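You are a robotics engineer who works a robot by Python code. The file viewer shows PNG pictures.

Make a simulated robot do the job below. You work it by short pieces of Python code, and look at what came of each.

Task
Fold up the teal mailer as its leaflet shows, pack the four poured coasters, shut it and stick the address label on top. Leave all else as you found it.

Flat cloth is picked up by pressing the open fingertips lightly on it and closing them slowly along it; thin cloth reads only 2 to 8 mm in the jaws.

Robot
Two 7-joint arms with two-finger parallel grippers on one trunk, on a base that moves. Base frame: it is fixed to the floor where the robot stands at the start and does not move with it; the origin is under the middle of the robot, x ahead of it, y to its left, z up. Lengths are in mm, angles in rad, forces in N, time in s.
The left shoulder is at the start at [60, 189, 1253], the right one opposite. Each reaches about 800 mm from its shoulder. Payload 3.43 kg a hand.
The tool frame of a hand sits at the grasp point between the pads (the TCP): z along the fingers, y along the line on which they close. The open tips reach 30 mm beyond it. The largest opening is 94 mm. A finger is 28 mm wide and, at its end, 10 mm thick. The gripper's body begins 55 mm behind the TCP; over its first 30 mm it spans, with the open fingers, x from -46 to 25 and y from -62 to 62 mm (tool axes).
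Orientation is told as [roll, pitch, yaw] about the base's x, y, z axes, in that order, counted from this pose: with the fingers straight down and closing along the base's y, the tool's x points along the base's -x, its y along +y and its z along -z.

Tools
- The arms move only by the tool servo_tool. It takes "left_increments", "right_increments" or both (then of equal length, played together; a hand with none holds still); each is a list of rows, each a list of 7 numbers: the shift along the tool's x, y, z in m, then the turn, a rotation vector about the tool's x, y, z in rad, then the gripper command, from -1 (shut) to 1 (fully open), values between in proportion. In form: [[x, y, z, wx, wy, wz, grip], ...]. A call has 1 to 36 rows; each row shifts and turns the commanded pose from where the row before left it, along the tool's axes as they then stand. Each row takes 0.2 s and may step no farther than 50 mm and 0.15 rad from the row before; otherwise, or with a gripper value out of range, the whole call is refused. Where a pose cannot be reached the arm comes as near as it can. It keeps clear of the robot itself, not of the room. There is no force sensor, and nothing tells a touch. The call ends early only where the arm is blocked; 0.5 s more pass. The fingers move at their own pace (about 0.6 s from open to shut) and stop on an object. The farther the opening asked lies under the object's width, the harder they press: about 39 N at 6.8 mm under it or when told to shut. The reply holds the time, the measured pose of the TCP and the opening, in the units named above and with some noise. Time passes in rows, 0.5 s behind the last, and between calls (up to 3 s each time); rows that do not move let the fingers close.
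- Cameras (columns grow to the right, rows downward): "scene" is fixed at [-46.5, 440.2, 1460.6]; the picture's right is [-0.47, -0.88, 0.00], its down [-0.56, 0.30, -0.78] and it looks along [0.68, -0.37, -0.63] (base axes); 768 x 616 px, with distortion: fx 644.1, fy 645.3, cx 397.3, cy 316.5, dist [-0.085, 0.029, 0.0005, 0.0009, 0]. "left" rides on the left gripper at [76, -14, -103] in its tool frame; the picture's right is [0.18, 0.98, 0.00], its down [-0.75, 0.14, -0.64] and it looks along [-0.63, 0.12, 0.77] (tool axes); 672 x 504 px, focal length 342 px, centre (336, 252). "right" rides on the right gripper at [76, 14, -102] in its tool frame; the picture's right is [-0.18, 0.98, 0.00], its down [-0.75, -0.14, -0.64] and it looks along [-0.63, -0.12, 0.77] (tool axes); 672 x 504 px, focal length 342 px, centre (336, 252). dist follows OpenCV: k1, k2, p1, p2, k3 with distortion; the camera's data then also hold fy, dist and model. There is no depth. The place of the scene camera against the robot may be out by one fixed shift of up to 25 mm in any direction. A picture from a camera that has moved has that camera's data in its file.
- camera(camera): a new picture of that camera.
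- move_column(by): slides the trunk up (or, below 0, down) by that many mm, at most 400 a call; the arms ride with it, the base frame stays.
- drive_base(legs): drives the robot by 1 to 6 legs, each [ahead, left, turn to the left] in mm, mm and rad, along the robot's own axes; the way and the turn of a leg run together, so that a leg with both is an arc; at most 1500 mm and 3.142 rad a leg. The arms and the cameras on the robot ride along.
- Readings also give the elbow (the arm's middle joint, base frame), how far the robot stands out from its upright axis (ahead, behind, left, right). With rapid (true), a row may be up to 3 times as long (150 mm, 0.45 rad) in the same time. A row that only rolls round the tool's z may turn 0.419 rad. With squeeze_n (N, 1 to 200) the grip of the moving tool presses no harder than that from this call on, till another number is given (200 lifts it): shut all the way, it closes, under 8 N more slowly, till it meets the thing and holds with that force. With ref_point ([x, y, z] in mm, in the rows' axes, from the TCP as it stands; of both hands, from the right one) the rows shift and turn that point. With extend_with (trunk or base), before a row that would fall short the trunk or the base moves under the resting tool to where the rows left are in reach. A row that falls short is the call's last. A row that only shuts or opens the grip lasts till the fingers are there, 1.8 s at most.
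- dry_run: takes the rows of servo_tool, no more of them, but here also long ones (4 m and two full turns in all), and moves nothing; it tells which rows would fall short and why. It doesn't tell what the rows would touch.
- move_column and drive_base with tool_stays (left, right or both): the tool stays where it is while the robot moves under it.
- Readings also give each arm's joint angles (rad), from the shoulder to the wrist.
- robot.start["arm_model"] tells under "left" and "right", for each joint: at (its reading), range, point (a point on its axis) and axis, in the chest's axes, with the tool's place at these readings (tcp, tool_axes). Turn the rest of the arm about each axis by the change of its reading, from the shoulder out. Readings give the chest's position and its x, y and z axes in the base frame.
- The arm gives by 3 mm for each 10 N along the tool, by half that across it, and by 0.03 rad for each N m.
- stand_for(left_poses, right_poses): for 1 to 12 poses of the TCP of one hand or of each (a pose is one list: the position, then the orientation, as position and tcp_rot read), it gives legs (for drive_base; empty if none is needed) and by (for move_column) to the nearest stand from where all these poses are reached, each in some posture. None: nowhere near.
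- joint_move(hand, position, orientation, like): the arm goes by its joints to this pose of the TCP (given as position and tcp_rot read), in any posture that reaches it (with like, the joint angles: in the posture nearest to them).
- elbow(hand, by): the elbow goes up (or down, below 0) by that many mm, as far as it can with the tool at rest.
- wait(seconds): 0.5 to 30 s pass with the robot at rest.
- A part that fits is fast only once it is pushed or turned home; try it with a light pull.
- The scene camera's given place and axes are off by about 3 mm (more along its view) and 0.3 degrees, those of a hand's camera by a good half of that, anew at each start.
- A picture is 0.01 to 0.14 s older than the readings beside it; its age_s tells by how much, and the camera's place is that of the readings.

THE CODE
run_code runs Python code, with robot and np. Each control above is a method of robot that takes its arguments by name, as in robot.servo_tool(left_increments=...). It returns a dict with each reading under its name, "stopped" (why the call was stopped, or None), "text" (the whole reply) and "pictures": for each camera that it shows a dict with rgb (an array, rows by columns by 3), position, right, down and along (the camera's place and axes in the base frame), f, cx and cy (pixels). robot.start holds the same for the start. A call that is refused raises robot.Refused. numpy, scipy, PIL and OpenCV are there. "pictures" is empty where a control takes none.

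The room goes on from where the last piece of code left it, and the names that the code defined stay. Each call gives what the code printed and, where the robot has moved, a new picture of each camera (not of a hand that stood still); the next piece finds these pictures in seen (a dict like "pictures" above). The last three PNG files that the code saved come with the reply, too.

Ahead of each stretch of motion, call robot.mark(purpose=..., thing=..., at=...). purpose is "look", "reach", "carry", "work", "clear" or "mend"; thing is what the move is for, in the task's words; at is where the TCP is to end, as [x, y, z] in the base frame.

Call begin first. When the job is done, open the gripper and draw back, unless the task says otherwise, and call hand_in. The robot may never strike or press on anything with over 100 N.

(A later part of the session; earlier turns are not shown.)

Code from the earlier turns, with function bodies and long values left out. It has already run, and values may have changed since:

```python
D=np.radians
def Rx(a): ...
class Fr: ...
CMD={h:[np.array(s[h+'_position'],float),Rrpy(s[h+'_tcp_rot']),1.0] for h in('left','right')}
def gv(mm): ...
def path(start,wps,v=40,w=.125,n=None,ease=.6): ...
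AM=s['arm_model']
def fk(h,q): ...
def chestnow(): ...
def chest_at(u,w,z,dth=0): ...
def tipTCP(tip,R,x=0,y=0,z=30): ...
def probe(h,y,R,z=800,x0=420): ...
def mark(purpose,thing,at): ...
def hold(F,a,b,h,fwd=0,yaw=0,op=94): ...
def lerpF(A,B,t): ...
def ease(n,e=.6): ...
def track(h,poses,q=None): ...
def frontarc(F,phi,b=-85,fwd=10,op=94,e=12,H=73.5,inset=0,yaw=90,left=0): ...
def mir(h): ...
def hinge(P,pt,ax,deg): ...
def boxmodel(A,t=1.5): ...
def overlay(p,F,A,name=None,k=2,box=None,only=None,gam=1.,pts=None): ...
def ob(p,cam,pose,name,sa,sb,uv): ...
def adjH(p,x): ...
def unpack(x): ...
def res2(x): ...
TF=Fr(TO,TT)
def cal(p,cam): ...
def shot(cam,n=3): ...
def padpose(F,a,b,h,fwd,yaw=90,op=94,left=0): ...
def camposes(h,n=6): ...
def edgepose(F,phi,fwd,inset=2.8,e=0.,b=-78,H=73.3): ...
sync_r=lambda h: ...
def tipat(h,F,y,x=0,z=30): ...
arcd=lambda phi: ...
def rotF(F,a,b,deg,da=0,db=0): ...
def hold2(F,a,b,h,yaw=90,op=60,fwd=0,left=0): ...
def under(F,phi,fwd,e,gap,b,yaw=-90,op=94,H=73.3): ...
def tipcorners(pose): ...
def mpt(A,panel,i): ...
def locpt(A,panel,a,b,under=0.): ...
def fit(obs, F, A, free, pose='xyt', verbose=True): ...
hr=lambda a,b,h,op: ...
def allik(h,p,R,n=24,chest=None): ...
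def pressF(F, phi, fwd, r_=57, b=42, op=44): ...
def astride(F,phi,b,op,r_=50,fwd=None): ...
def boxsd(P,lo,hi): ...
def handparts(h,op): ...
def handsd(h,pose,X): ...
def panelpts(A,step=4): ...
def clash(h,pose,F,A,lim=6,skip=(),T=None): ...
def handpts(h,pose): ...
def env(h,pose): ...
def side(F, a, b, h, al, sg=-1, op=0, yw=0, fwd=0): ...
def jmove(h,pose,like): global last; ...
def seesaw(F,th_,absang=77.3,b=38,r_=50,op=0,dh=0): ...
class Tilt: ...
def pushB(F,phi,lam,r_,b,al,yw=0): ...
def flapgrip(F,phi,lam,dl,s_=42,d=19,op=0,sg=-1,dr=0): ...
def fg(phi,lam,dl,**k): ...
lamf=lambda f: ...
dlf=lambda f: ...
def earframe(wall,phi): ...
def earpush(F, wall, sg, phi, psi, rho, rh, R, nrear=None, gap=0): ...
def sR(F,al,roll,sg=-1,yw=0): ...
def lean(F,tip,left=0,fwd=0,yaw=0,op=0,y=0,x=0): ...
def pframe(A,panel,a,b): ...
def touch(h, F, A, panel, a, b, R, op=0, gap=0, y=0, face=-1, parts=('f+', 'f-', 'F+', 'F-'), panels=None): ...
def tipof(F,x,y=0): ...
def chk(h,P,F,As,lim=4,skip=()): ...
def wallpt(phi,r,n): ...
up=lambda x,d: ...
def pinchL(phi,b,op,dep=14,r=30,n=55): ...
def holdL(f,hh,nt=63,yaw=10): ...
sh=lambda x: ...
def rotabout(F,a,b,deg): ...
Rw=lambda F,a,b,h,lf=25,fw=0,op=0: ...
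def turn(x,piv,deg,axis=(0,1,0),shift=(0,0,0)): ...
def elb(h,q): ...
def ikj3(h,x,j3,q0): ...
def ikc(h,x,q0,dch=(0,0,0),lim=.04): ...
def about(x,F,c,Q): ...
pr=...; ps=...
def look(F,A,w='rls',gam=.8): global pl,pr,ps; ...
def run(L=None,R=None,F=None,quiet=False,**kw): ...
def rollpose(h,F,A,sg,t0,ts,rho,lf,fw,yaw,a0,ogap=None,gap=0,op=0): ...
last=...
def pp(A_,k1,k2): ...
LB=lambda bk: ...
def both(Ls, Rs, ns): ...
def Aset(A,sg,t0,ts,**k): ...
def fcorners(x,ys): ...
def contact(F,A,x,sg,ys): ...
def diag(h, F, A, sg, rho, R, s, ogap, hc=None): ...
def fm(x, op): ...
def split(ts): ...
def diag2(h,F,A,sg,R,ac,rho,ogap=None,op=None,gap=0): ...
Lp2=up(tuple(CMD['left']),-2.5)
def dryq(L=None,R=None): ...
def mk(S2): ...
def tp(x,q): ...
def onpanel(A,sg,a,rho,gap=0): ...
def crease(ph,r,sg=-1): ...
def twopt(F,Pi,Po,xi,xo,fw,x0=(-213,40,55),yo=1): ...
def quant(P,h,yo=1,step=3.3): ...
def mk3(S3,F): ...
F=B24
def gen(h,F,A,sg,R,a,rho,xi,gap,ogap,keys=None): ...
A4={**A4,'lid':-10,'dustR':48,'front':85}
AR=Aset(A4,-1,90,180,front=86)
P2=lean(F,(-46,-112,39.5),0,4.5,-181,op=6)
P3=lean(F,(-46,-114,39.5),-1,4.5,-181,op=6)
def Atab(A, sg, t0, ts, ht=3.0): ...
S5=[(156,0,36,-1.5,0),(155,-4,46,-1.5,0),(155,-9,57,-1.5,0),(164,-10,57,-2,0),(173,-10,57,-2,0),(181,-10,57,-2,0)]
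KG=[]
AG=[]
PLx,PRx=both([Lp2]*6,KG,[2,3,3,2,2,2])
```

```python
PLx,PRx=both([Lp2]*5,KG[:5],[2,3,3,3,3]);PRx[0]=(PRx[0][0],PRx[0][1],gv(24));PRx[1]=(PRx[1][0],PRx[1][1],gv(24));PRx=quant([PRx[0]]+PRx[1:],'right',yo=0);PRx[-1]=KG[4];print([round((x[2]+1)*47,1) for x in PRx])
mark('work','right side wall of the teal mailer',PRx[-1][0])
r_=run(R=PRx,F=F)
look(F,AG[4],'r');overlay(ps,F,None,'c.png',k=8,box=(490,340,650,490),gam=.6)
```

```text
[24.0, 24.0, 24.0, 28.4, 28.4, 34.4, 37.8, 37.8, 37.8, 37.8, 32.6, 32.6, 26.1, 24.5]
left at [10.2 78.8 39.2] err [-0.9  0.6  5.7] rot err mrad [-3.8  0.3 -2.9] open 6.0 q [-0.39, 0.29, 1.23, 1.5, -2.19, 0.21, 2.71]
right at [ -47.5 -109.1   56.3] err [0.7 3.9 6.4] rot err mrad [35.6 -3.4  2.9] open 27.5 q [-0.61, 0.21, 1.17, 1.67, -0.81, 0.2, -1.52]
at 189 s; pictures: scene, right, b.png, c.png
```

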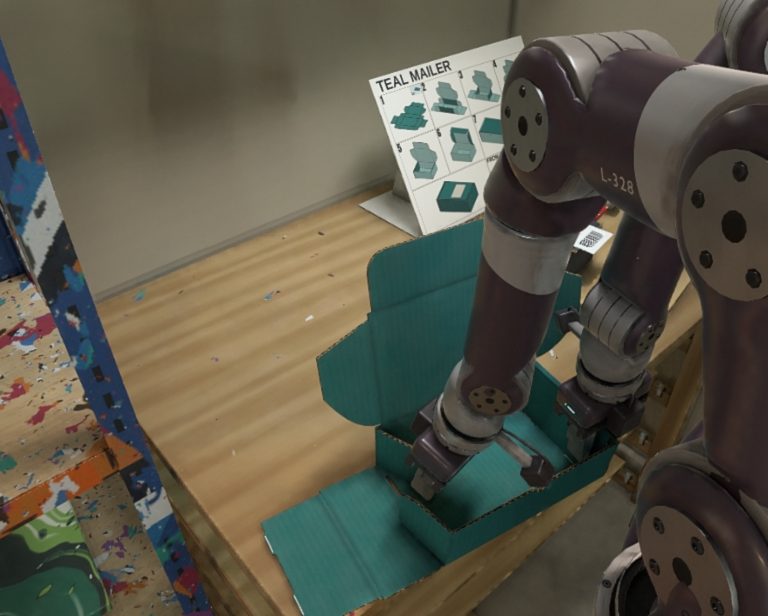

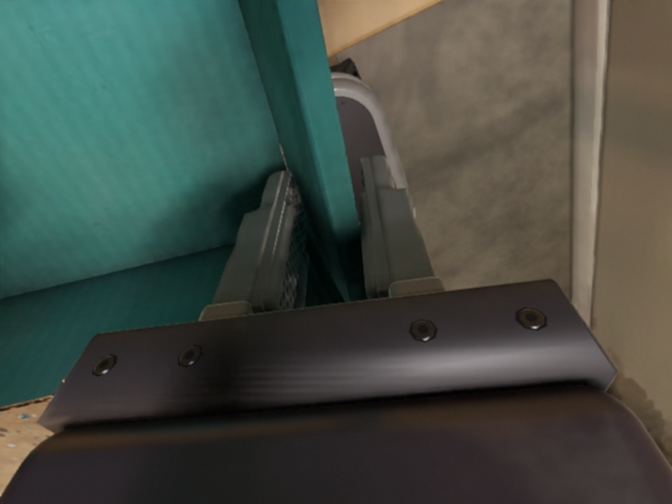

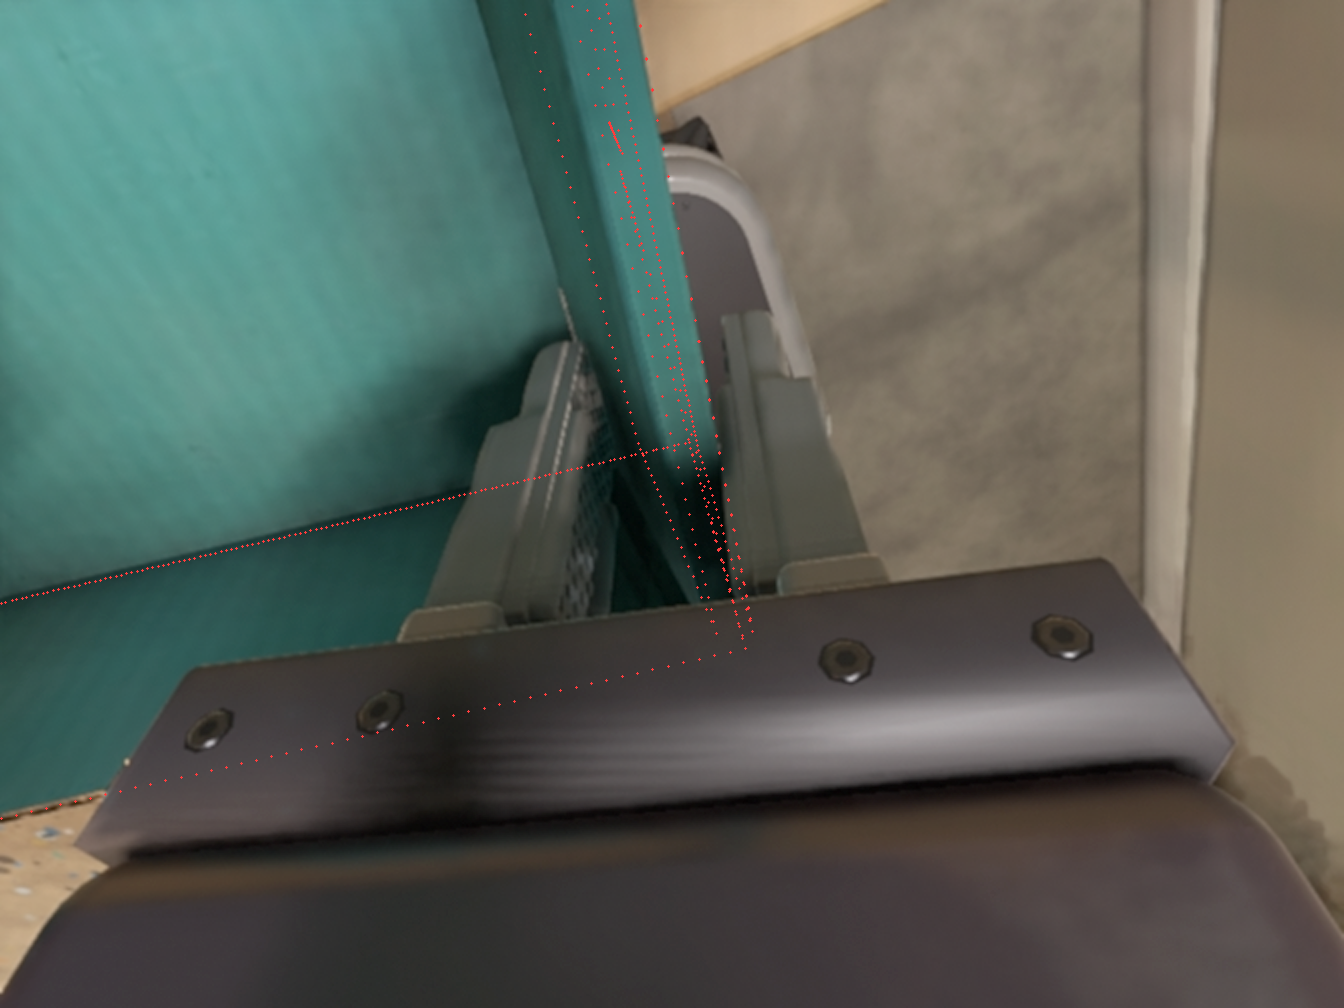

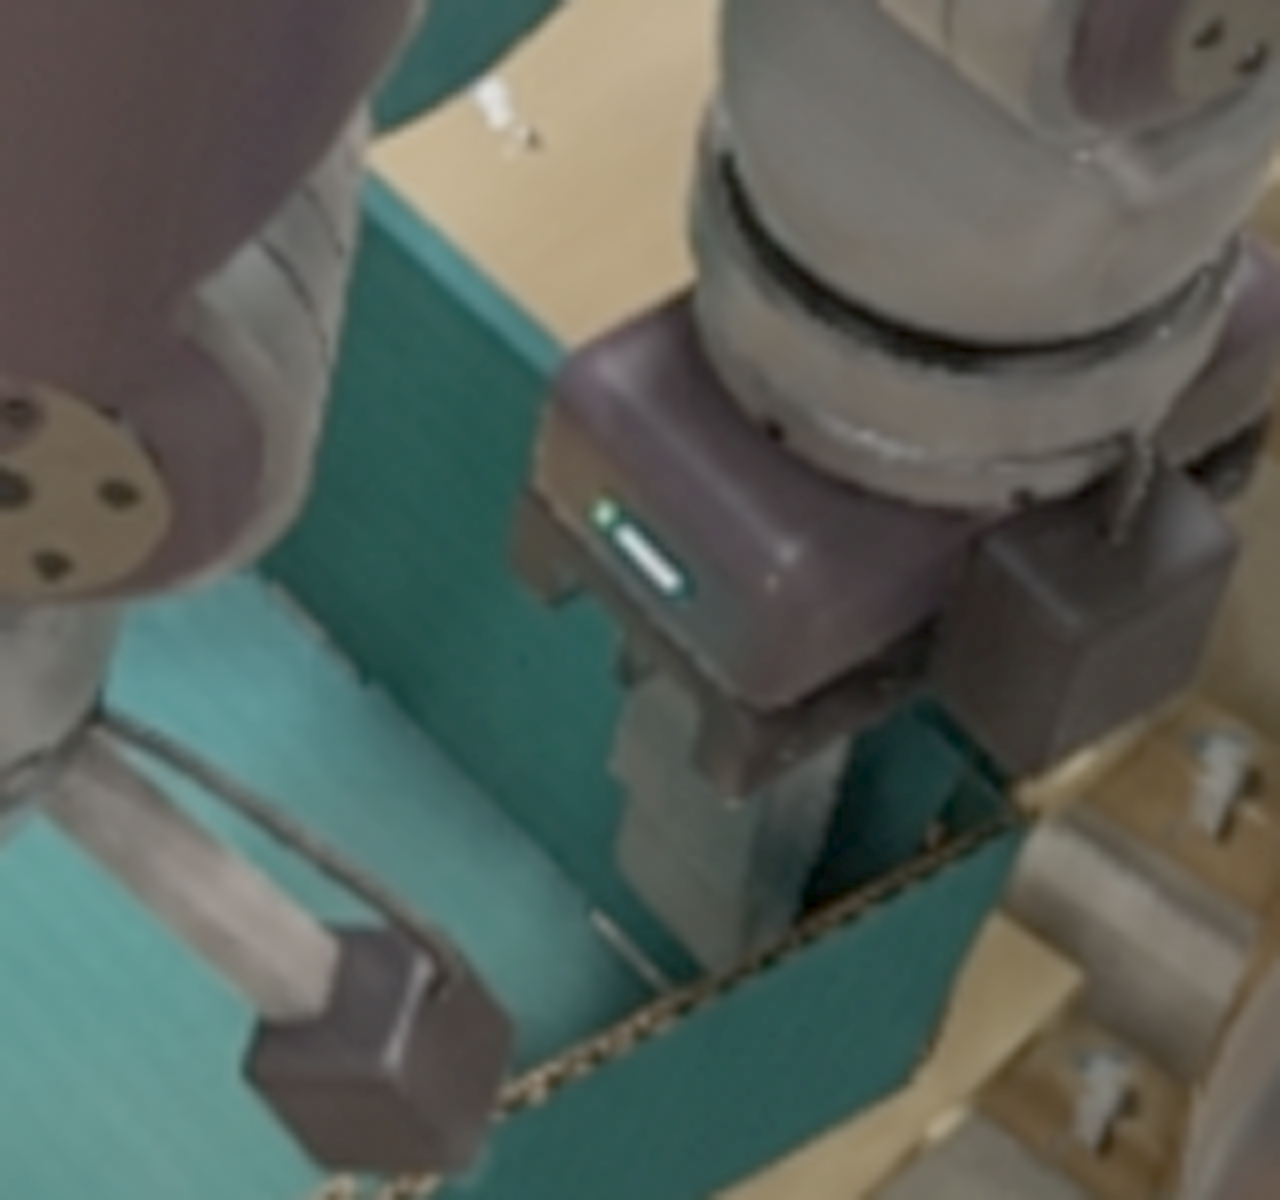

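```python
print(tipat('right',F,0),tipat('right',F,-13.7))
Q1=lean(F,(-46,-115.5,27.5),-10,4,-181,op=21);Q2=lean(F,(-46,-118.5,28),-10,4,-181,op=15);Q3=lean(F,(-46,-120,28),-10,4,-181,op=9)
mark('work','right side wall of the teal mailer',Q3[0])
r_=run(R=[(Q1[0],Q1[1],gv(24.5)),Q1,Q2,Q3,Q3],F=F,squeeze_n=40)
look(F,AG[5],'r');overlay(ps,F,None,'c.png',k=8,box=(490,340,650,490),gam=.6)
```

```text
[ -45.3 -113.2   26.7] [-45.1 -99.7  24.8]
left at [11.7 78.3 37.5] err [0.6 0.  4. ] rot err mrad [-10.8  -0.   -0.9] open 6.1 q [-0.38, 0.29, 1.24, 1.49, -2.19, 0.2, 2.71]
right at [ -48.2 -112.9   60.6] err [-0.1  1.9  3.1] rot err mrad [35.6 -2.4  3.8] open 15.8 q [-0.61, 0.2, 1.17, 1.69, -0.82, 0.2, -1.52]
at 190 s; pictures: scene, right, b.png, c.png
```

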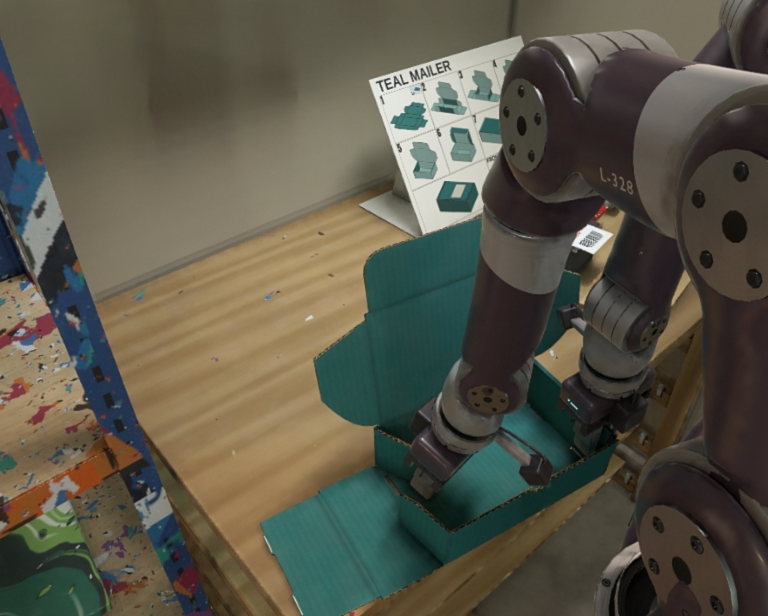

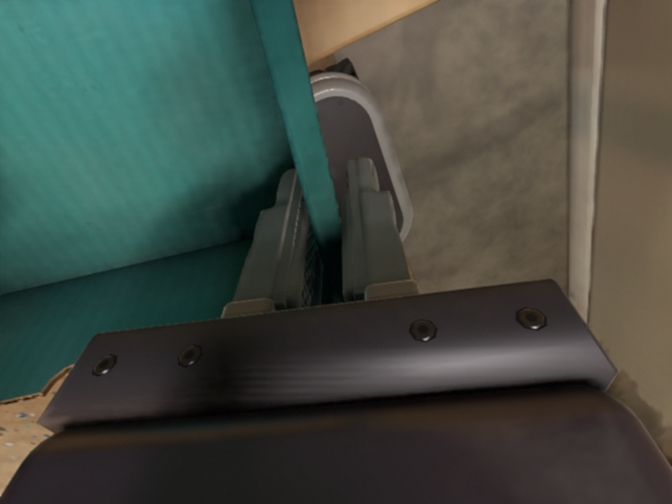

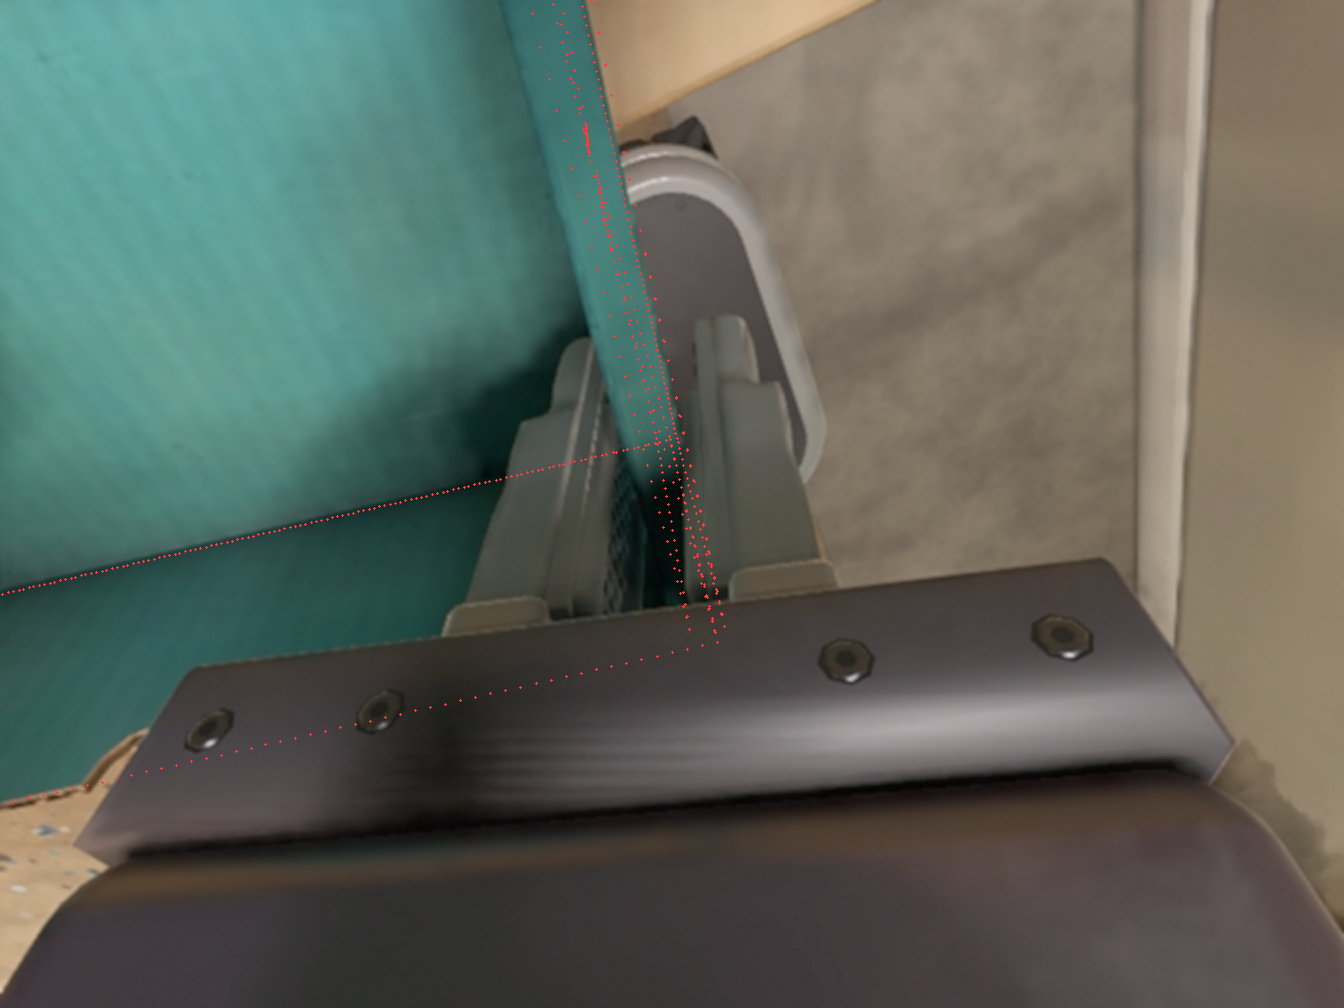

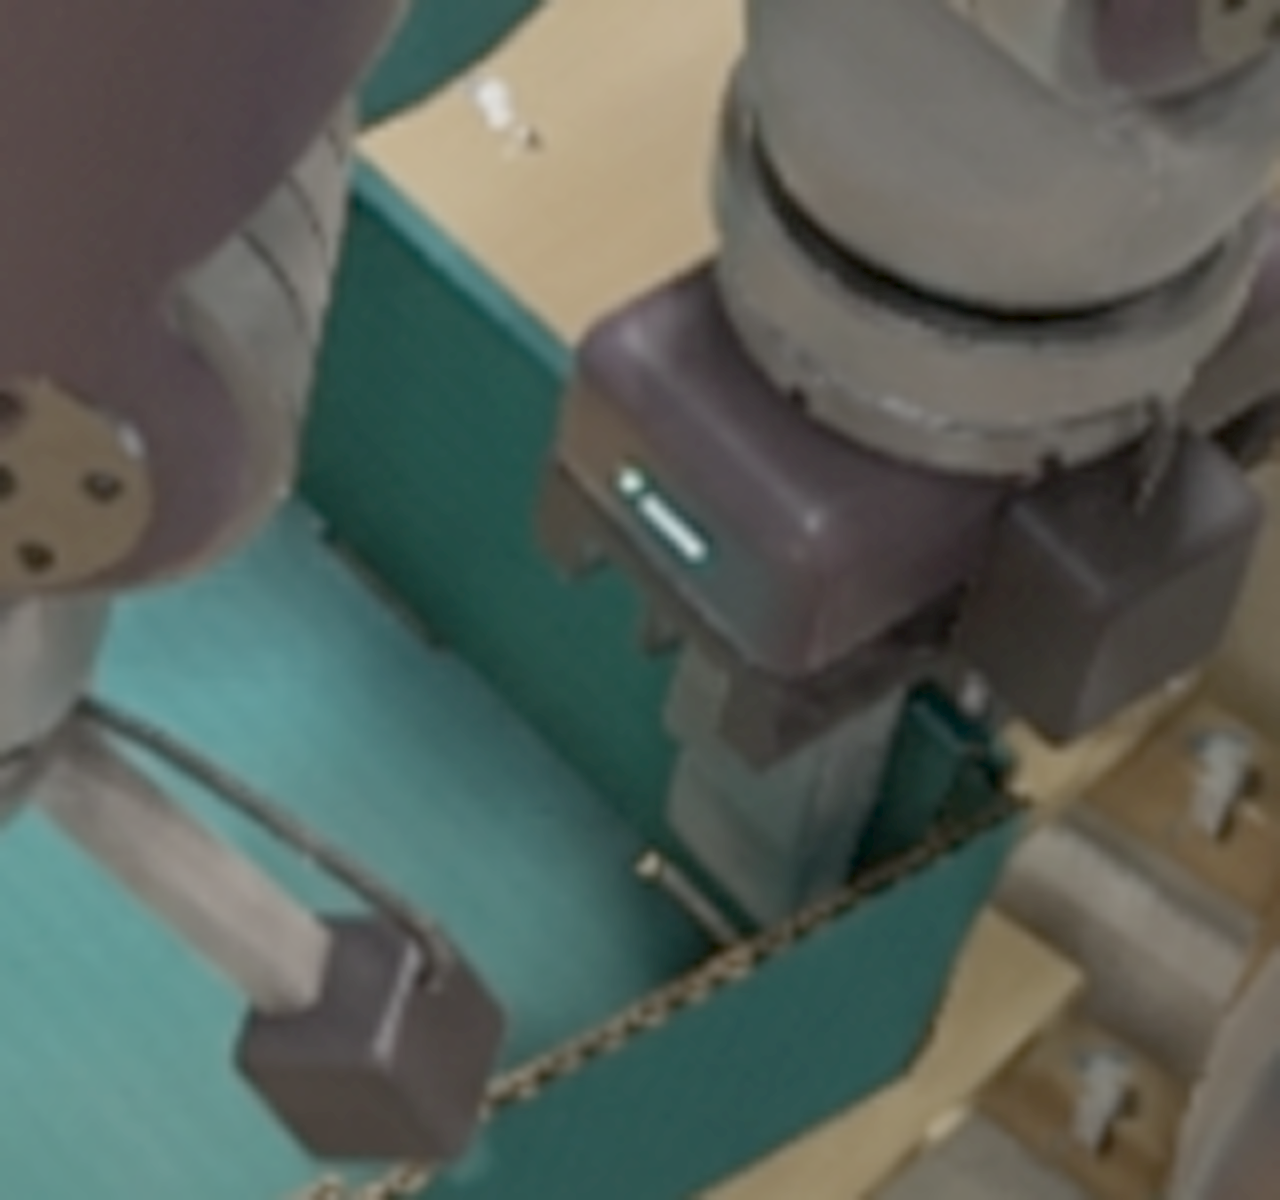

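```python
Q4=lean(F,(-46,-118.5,19),-8,4,-181,op=6)
mark('work','tabs of the right side wall',Q4[0])
Q3b=(Q3[0],Q3[1],gv(6))
r_=run(R=[Q3b]+path(Q3b,[Q4],n=4)+[Q4],F=F,squeeze_n=16);print(r_['text'][:200],list(r_.keys()))
look(F,AG[5],'r');overlay(ps,F,None,'c.png',k=8,box=(490,340,650,490),gam=.6)
```

```text
left at [11.5 78.2 37. ] err [ 0.4 -0.1  3.5] rot err mrad [-3.1 -4.7 -1.2] open 6.1 q [-0.38, 0.3, 1.23, 1.49, -2.19, 0.22, 2.71]
right at [ -47.5 -113.5   57.7] err [0.5 0.8 9.1] rot err mrad [16.7 -2.6  1. ] open 16.3 q [-0.59, 0.19, 1.19, 1.68, -0.84, 0.18, -1.52]
t: 191.6
left_position: [339.5, 180.4, 837.6]
left_tcp_rot: [0.029, -0.3, 0.367]
left_opening: 6.1
left_joint angles: [-0.384, 0.295, 1.234, 1.494, -2.189, 0.215, 2.71]
left_elbow: [220.2, 165.9, 1296 ['stopped', 'text', 't', 'left_position', 'left_tcp_rot', 'left_opening', 'left_joint angles', 'left_elbow', 'right_position', 'right_tcp_rot', 'right_opening', 'right_joint angles', 'right_elbow', "right joints allow a turn about the tool's z of", 'trunk travel left (down, up)', 'robot x, y, heading', 'stands out', 'chest position', 'chest axes', 'pictures']
at 192 s; pictures: scene, b.png, c.png
```

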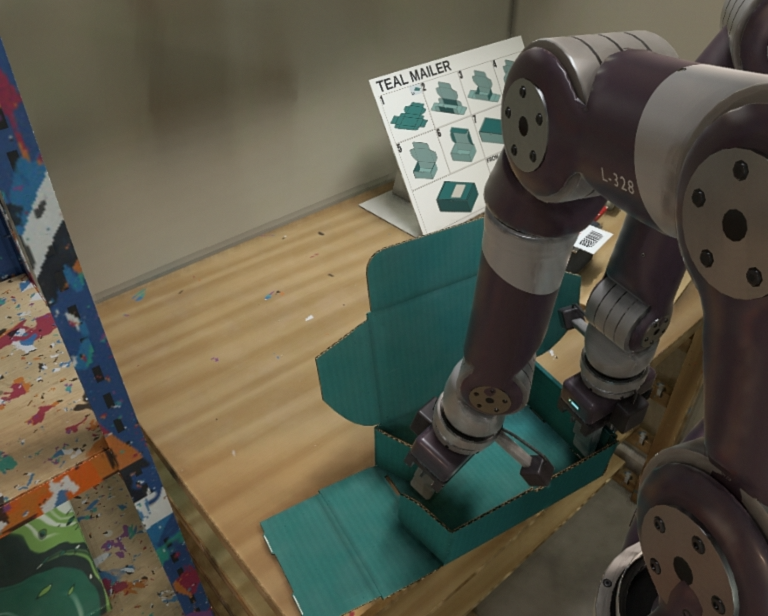

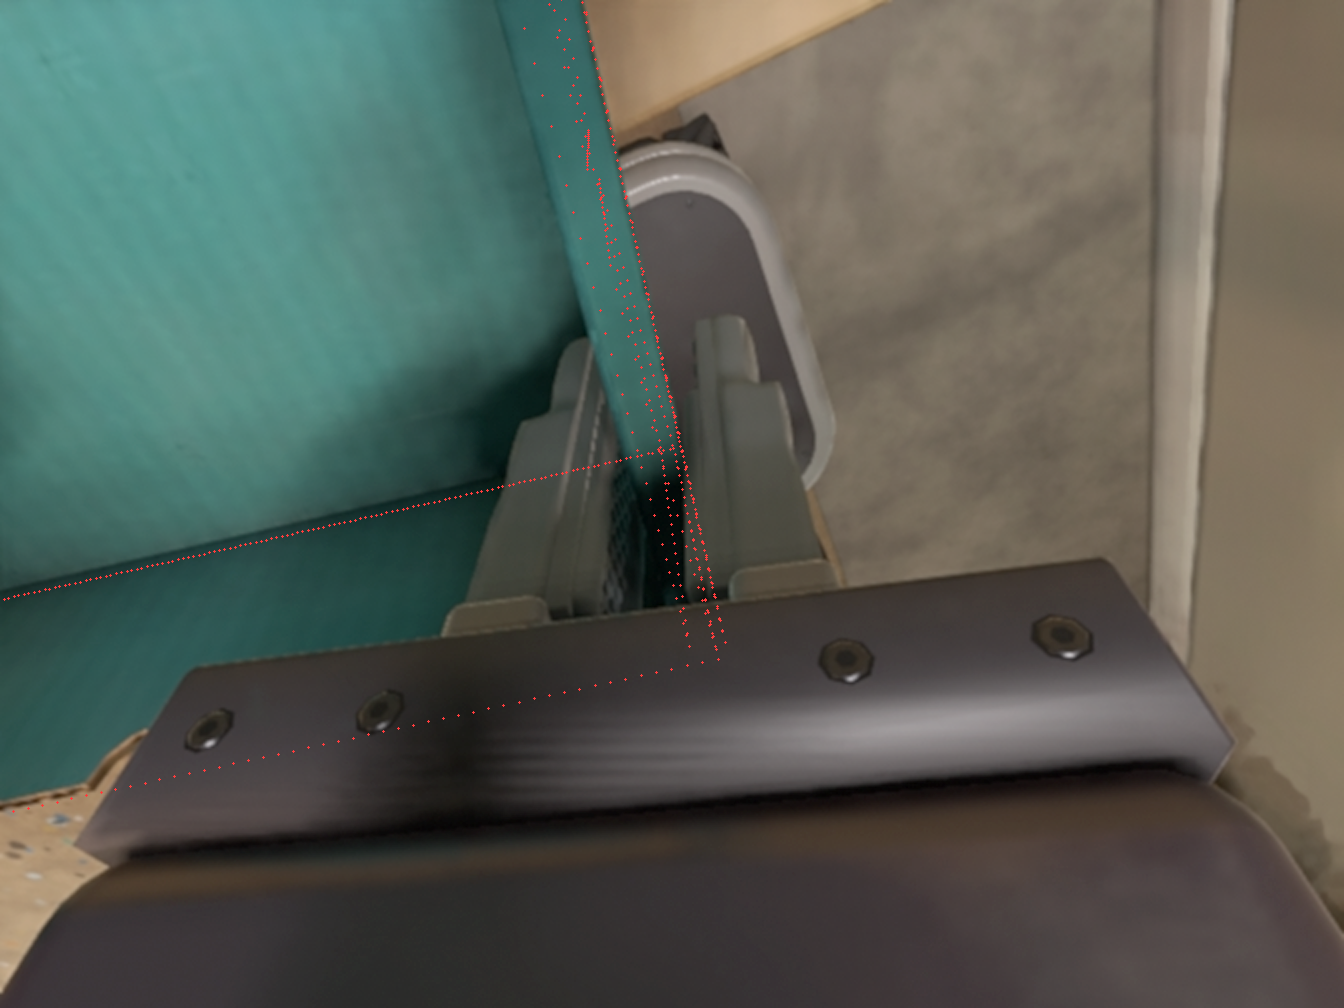

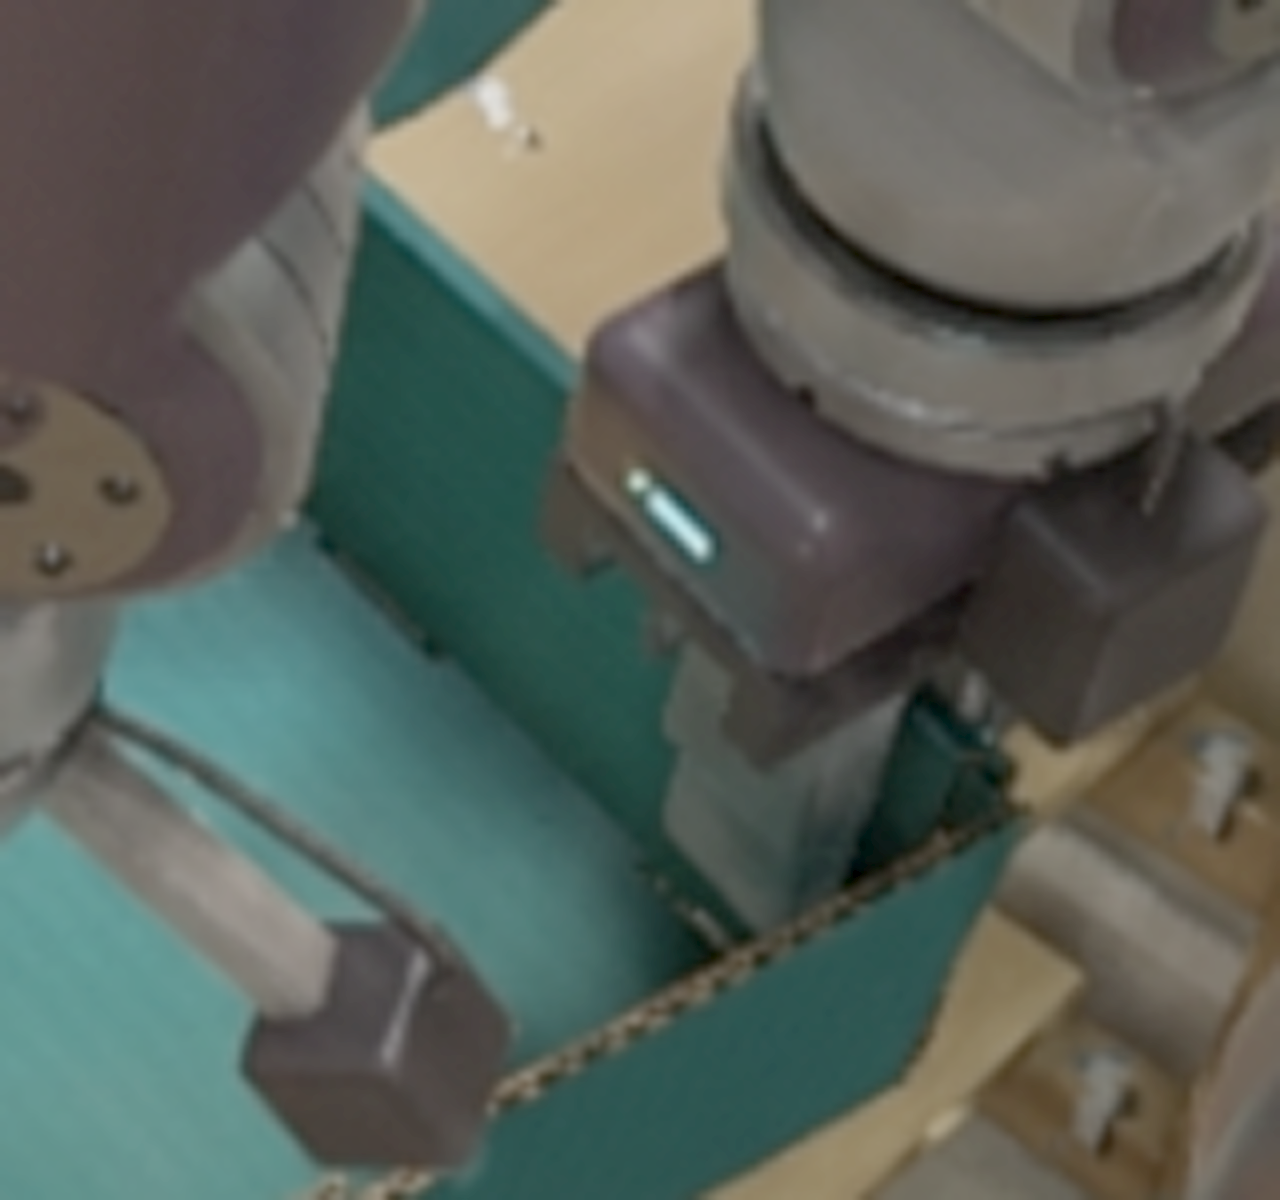

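```python
Q5=lean(F,(-46,-117,28),-7,4,-181,op=20);Q6=lean(F,(-47,-114,29),0,5,-180,op=30)
mark('work','tabs of the right side wall',Q6[0])
r_=run(R=[(Q5[0]-[0,0,4],Q5[1],Q4[2]),Q5]+path(Q5,[Q6],n=3),F=F)
look(F,AR,'r');overlay(ps,F,None,'c.png',k=8,box=(490,340,650,490),gam=.6)
```

```text
left at [11.5 78.3 37. ] err [0.4 0.  3.5] rot err mrad [-3.1 -4.7 -1.2] open 6.1 q [-0.39, 0.29, 1.24, 1.5, -2.19, 0.22, 2.71]
right at [ -50.5 -115.7   60.7] err [-0.9 -1.7  1.8] rot err mrad [ 2.  -0.7 -4.7] open 30.1 q [-0.53, 0.0, 1.37, 1.66, -0.93, 0.07, -1.49]
at 194 s; pictures: scene, right, b.png, c.png
```

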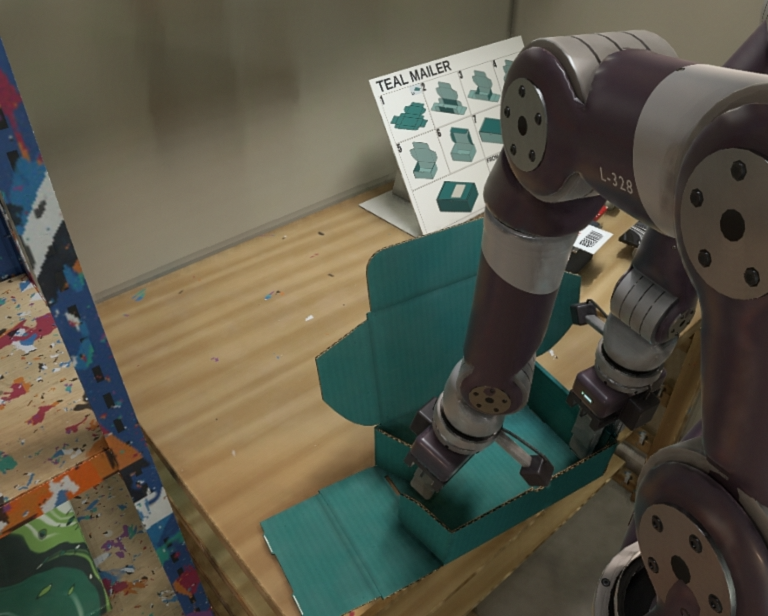

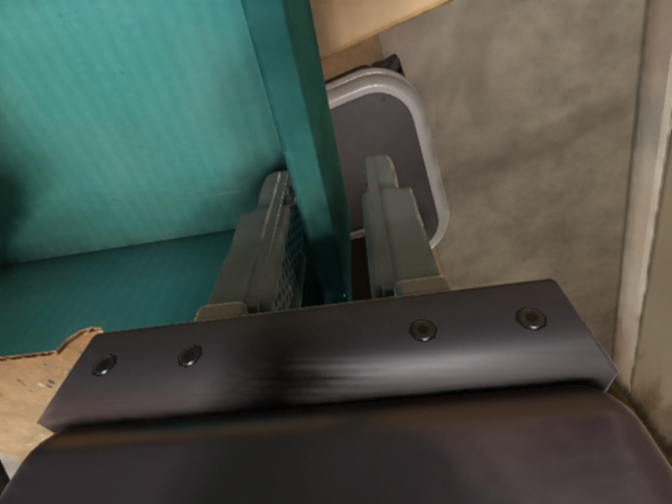

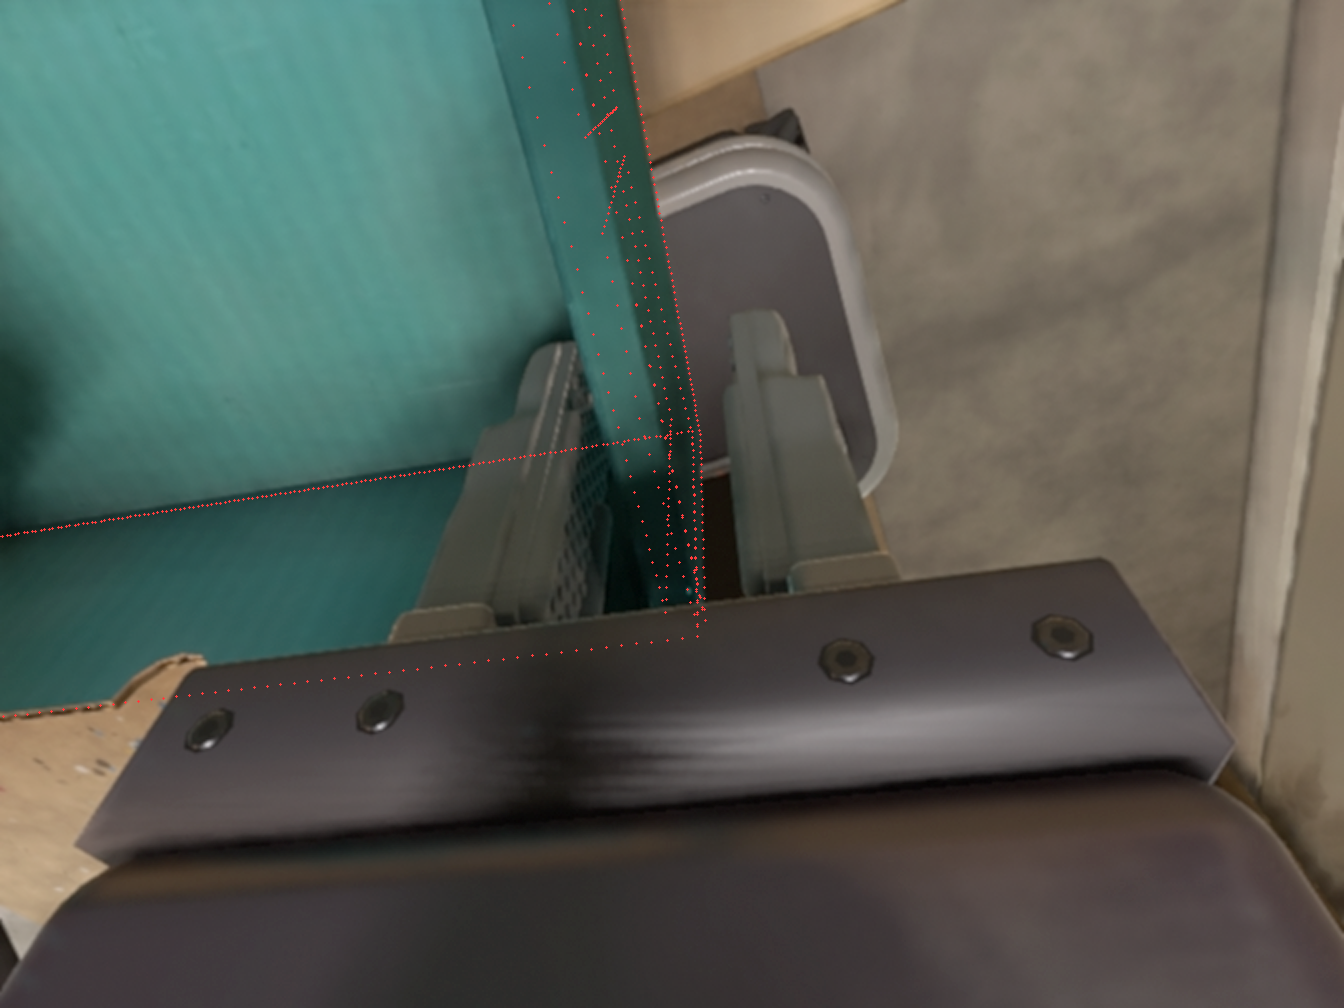

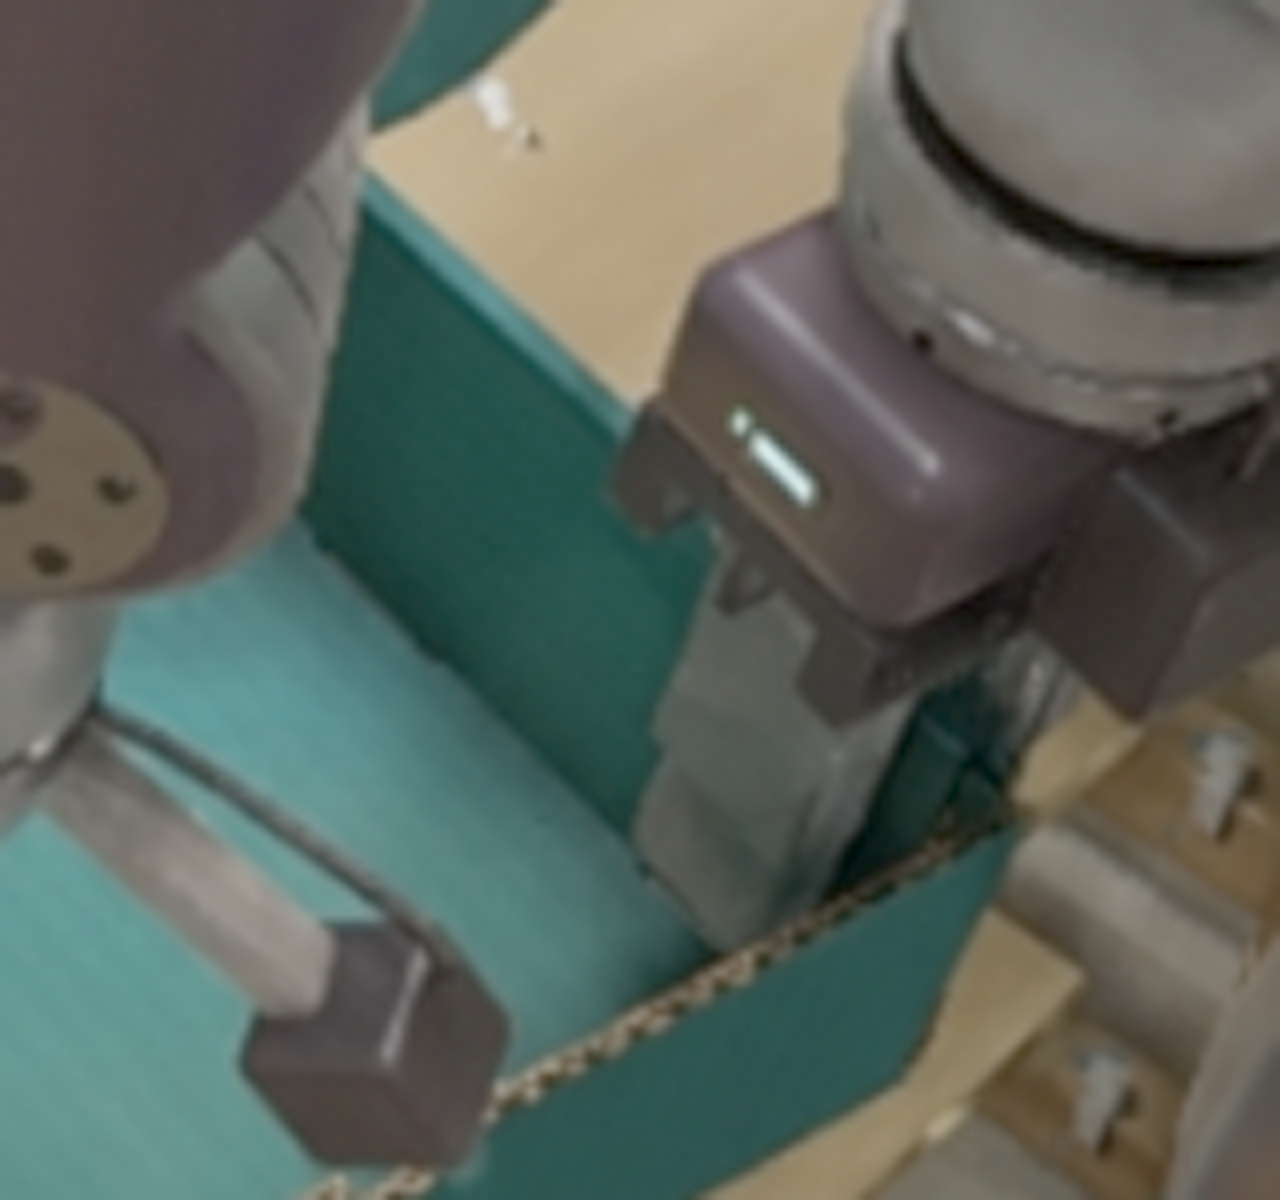

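```python
print(TF.inv(F.p(0,0,0)),np.degrees(F.th-TF.th))
B25=Fr(TF.p(92,-234,0),TF.th)
def carry(x,F0,F1): return (F1.p(F0.inv(x[0])),F1.R@F0.R.T@x[1],x[2])
def mixF(F0,F1,t): return Fr(F0.p(0,0,0)*(1-t)+F1.p(0,0,0)*t,F0.th*(1-t)+F1.th*t)
Rp=lean(F,(-47,-113.6,29),0,5,-180,op=0)
A10={**AR,'back':88,'lid':-10,'beL':80,'feL':77,'front':86}
Lc=tuple(CMD['left']);L1=(Lc[0]+[0,0,7],Lc[1],gv(22));L2=(L1[0]-L1[1][:,2]*75,L1[1],gv(26))
L3=lean(B25,(0,166,100),0,0,-90,op=40)
L4=lean(B25,(0,164,30),0,0,-90,op=40)
def dpush(F,psi,op=None):
    # both left ears pushed by the backs of the fingers, jaws along a
    b=116-72*np.cos(D(180-psi))*1.0;aa=76-72*np.sin(D(psi))-1.2
    return b,aa
for psi in(90,105,120,135,150,163): print(psi,np.round(dpush(B25,psi),1))
Ls=[L1,L2,lean(mixF(F,B25,.5),(0,125,103),0,6,-35,op=34),L3]
print(track('left',path(Lc,Ls)).round(2)[::3])
print(track('right',[Rp,carry(Rp,F,B25)]).round(2))
chk('left',[L3,L4,lean(B25,(0,52,30),0,0,-90,op=90)],B25,A10,lim=15)
```

```text
[  27.1 -289.3    0. ] -10.941437277286585
90 [116.    2.8]
105 [97.4  5.3]
120 [80.  12.4]
135 [65.1 23.9]
150 [53.6 38.8]
163 [47.1 53.7]
[[-0.4  0.3  1.1  1.6 -2.1  0.2  2.6  0. ]
 [-0.4  0.3  0.8  2.  -2.   0.2  2.4  0. ]
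 [-0.2  0.5  0.4  2.2 -2.2  0.1  2.   0. ]
 [-0.   0.8 -0.2  2.4 -2.8 -0.1  2.1  6.2]
 [ 0.1  0.8 -0.2  2.3 -2.8 -0.2  1.6 13.1]
 [ 0.2  0.9 -0.2  2.2 -2.8 -0.2  1.1 24.9]]
[[-0.5  0.1  1.3  1.7 -0.9  0.1 -1.5  0. ]
 [-0.5  0.7  0.4  1.9 -0.8  0.1 -1.9  0. ]]
[  0. 166. 100.] op 40 [] (100, 535, 139)
[  0. 164.  30.] op 40 [] (30, 524, 140)
[ 0. 52. 30.] op 90 [] (30, 414, 204)
at 194 s; pictures: none, as the robot has not moved
```

```python
print(AM['left']['range'])
for nm,x in [('push -90',lean(B25,(0,52,30),0,0,-90)),('push 90',lean(B25,(0,52,30),0,0,90)),('rear 0',lean(B25,(42,70,35),0,20,0)),('front 0',lean(B25,(-42,70,35),0,0,0)),('scoop 0',lean(B25,(-20,255,-5),-60,0,0)),('scoop 180',lean(B25,(-20,255,-5),-60,0,180)),('mid 0',lean(B25,(-20,125,100),-44,0,0)),('pinch 0',lean(B25,(-20,118,25),10,0,0))]:
    print(nm,allik('left',x[0],x[1]))
print(dryq(L=path(Lc,Ls)))
```

```text
[[-2.25147, 2.25147], [-0.31416, 2.70526], [-0.45379, 1.65806], [0.03491, 2.56563], [-2.86234, 2.86234], [-2.00713, 0.95993], [-3.00197, 3.00197]]
push -90 [[-0.17, 0.8, 0.31, 1.82, -0.02, 0.21, -1.38]]
push 90 [[-0.17, 0.75, 0.41, 1.76, -0.02, 0.23, 1.76]]
rear 0 [[-0.14, 0.82, 0.27, 2.0, 0.18, -0.29, -0.04], [-0.14, 0.26, 1.25, 1.3, 1.33, -0.05, -1.2], [-0.14, 0.23, 1.3, 1.26, -1.46, 0.05, 1.58], [-0.14, 0.5, 0.84, 1.63, -2.83, 0.17, 2.96]]
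front 0 [[-0.14, 0.63, 0.52, 1.88, -0.03, 0.12, 0.17]]
scoop 0 [[0.8, 1.54, 0.13, 0.95, -2.49, -1.45, 1.94]]
scoop 180 [[0.8, 1.58, 0.03, 1.01, -2.49, -1.44, -1.21]]
mid 0 [[0.48, 0.83, 0.26, 1.78, 0.89, 0.91, -1.26], [0.48, 0.93, 0.07, 1.9, -2.24, -0.9, 1.86]]
pinch 0 [[-0.11, 0.89, 0.16, 2.0, -0.98, 0.21, 1.08], [-0.11, 1.02, -0.09, 2.14, 2.08, -0.2, -1.98]]
left hand would fall short: row 13, 14, 15, 16 (row 13: joint 5 at its end (1 is at the shoulder); short by 4.0 mm and 0.052 rad; another posture of t
at 194 s; pictures: scene
```

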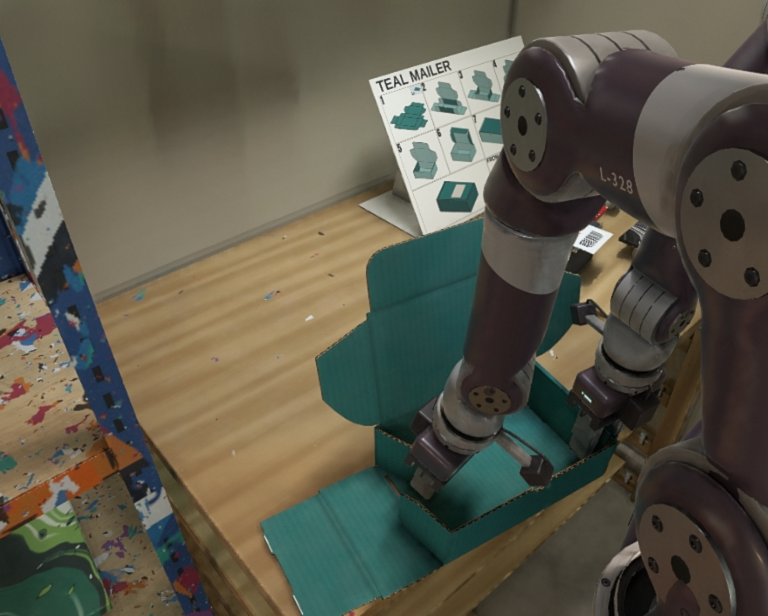

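```python
def Lpath(lf,fwm,lm):
    L3=lean(B25,(0,160,100),lf,0,-90,op=40);L4=lean(B25,(0,158,30),lf,0,-90,op=40);L5=lean(B25,(0,48,30),lf,0,-90,op=90)
    return [L1,L2,lean(mixF(F,B25,.5),(0,120,103),lm,fwm,-30,op=34),L3,L4,L5]
sc=[lean(B25,(0,130,105),-25,0,-60),lean(B25,(-15,290,60),-50,0,-10),lean(B25,(-20,255,-5),-60,0,0)]
for lf,fwm,lm in((-15,8,-4),(-15,4,-6),(-20,6,-8),(-20,12,-8),(-12,2,-3)):
    W=Lpath(lf,fwm,lm);P=path(Lc,W[:4],n=16)+[W[4],W[5],up(W[5],70)]+sc
    T=track('left',P);print(lf,fwm,lm,dryq(L=P),T[[6,9,12,15,17,-1],4:].round(1).tolist())
```

```text
-15 8 -4 OK [[-2.4, -0.1, 2.1, 0.0], [-2.5, -0.3, 1.6, 0.0], [-2.6, -0.4, 1.2, 0.0], [-2.7, -0.6, 0.9, 0.0], [-2.4, -0.4, 0.9, 0.0], [-2.5, -1.5, 2.0, 0.0]]
-15 4 -6 OK [[-2.5, -0.1, 2.1, 0.0], [-2.6, -0.3, 1.7, 0.0], [-2.6, -0.4, 1.2, 0.0], [-2.7, -0.5, 0.8, 0.0], [-2.3, -0.4, 0.8, 0.0], [-2.5, -1.5, 1.9, 0.0]]
-20 6 -8 OK [[-2.4, -0.2, 2.1, 0.0], [-2.5, -0.4, 1.6, 0.0], [-2.6, -0.6, 1.1, 0.0], [-2.6, -0.7, 0.8, 0.0], [-2.3, -0.5, 0.8, 0.0], [-2.5, -1.5, 2.0, 0.0]]
-20 12 -8 OK [[-2.4, -0.1, 2.0, 0.0], [-2.5, -0.4, 1.5, 0.0], [-2.6, -0.6, 1.1, 0.0], [-2.7, -0.8, 0.9, 0.0], [-2.5, -0.6, 0.9, 0.0], [-2.5, -1.5, 2.0, 0.0]]
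-12 2 -3 OK [[-2.8, -0.1, 2.4, 0.0], [-2.7, -0.2, 1.9, 0.0], [-2.6, -0.3, 1.2, 0.0], [-2.7, -0.4, 0.9, 0.0], [-2.2, -0.2, 0.6, 0.0], [-2.5, -1.4, 1.9, 0.0]]
at 194 s; pictures: scene
```

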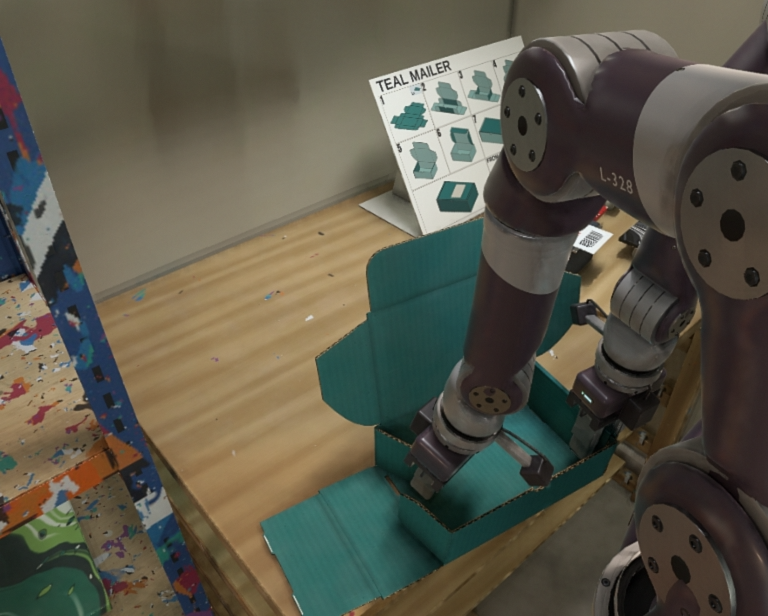

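```python
W=Lpath(-15,8,-4)
Rq=carry(Rp,F,B25);Rq=about(Rq,B25,(0,-118,0),Rx(D(-.5)));Rm=up(carry(Rp,F,mixF(F,B25,.5)),1.5)
mark('reach','right side wall of the teal mailer',Rp[0])
run(R=[(Rp[0],Rp[1],gv(15)),Rp,Rp],quiet=True,squeeze_n=200);print(last['right_opening'])
PLx,PRx=both(W[:4],[Rp,Rp,Rm,Rq],[3,4,7,8])
Fs=[F]*7+[mixF(F,B25,t) for t in np.linspace(0,1,16)[1:]]
for i in range(4,22,2): print(i,clash('left',PLx[i],Fs[i],{**A10,'beL':100},lim=8))
o=dryq(L=PLx,R=PRx);print(o)
if o=='OK':
    mark('carry','teal mailer',Rq[0])
    run(L=PLx,R=PRx,F=B25);F=B25
    look(F,A10,'rls')
```

```text
12.7
4 [('f+', 'beL', 2)]
6 []
8 []
10 []
12 []
14 []
16 []
18 []
20 []
OK
left at [  0.3 169.4 123.7] err [ 0.3  1.7 -5.3] rot err mrad [-11.2   7.7  -6.7] open 39.4 q [0.32, 0.39, 0.78, 1.52, -2.68, -0.6, 0.84]
right at [ -49.8 -113.7   59.6] err [-0.2 -0.6  0.8] rot err mrad [ 2.8  4.3 -6.3] open 12.7 q [-0.51, 0.67, 0.49, 1.87, -0.87, 0.06, -1.76]
at 200 s; pictures: scene, right, left, b.png, c.png, a.png
```

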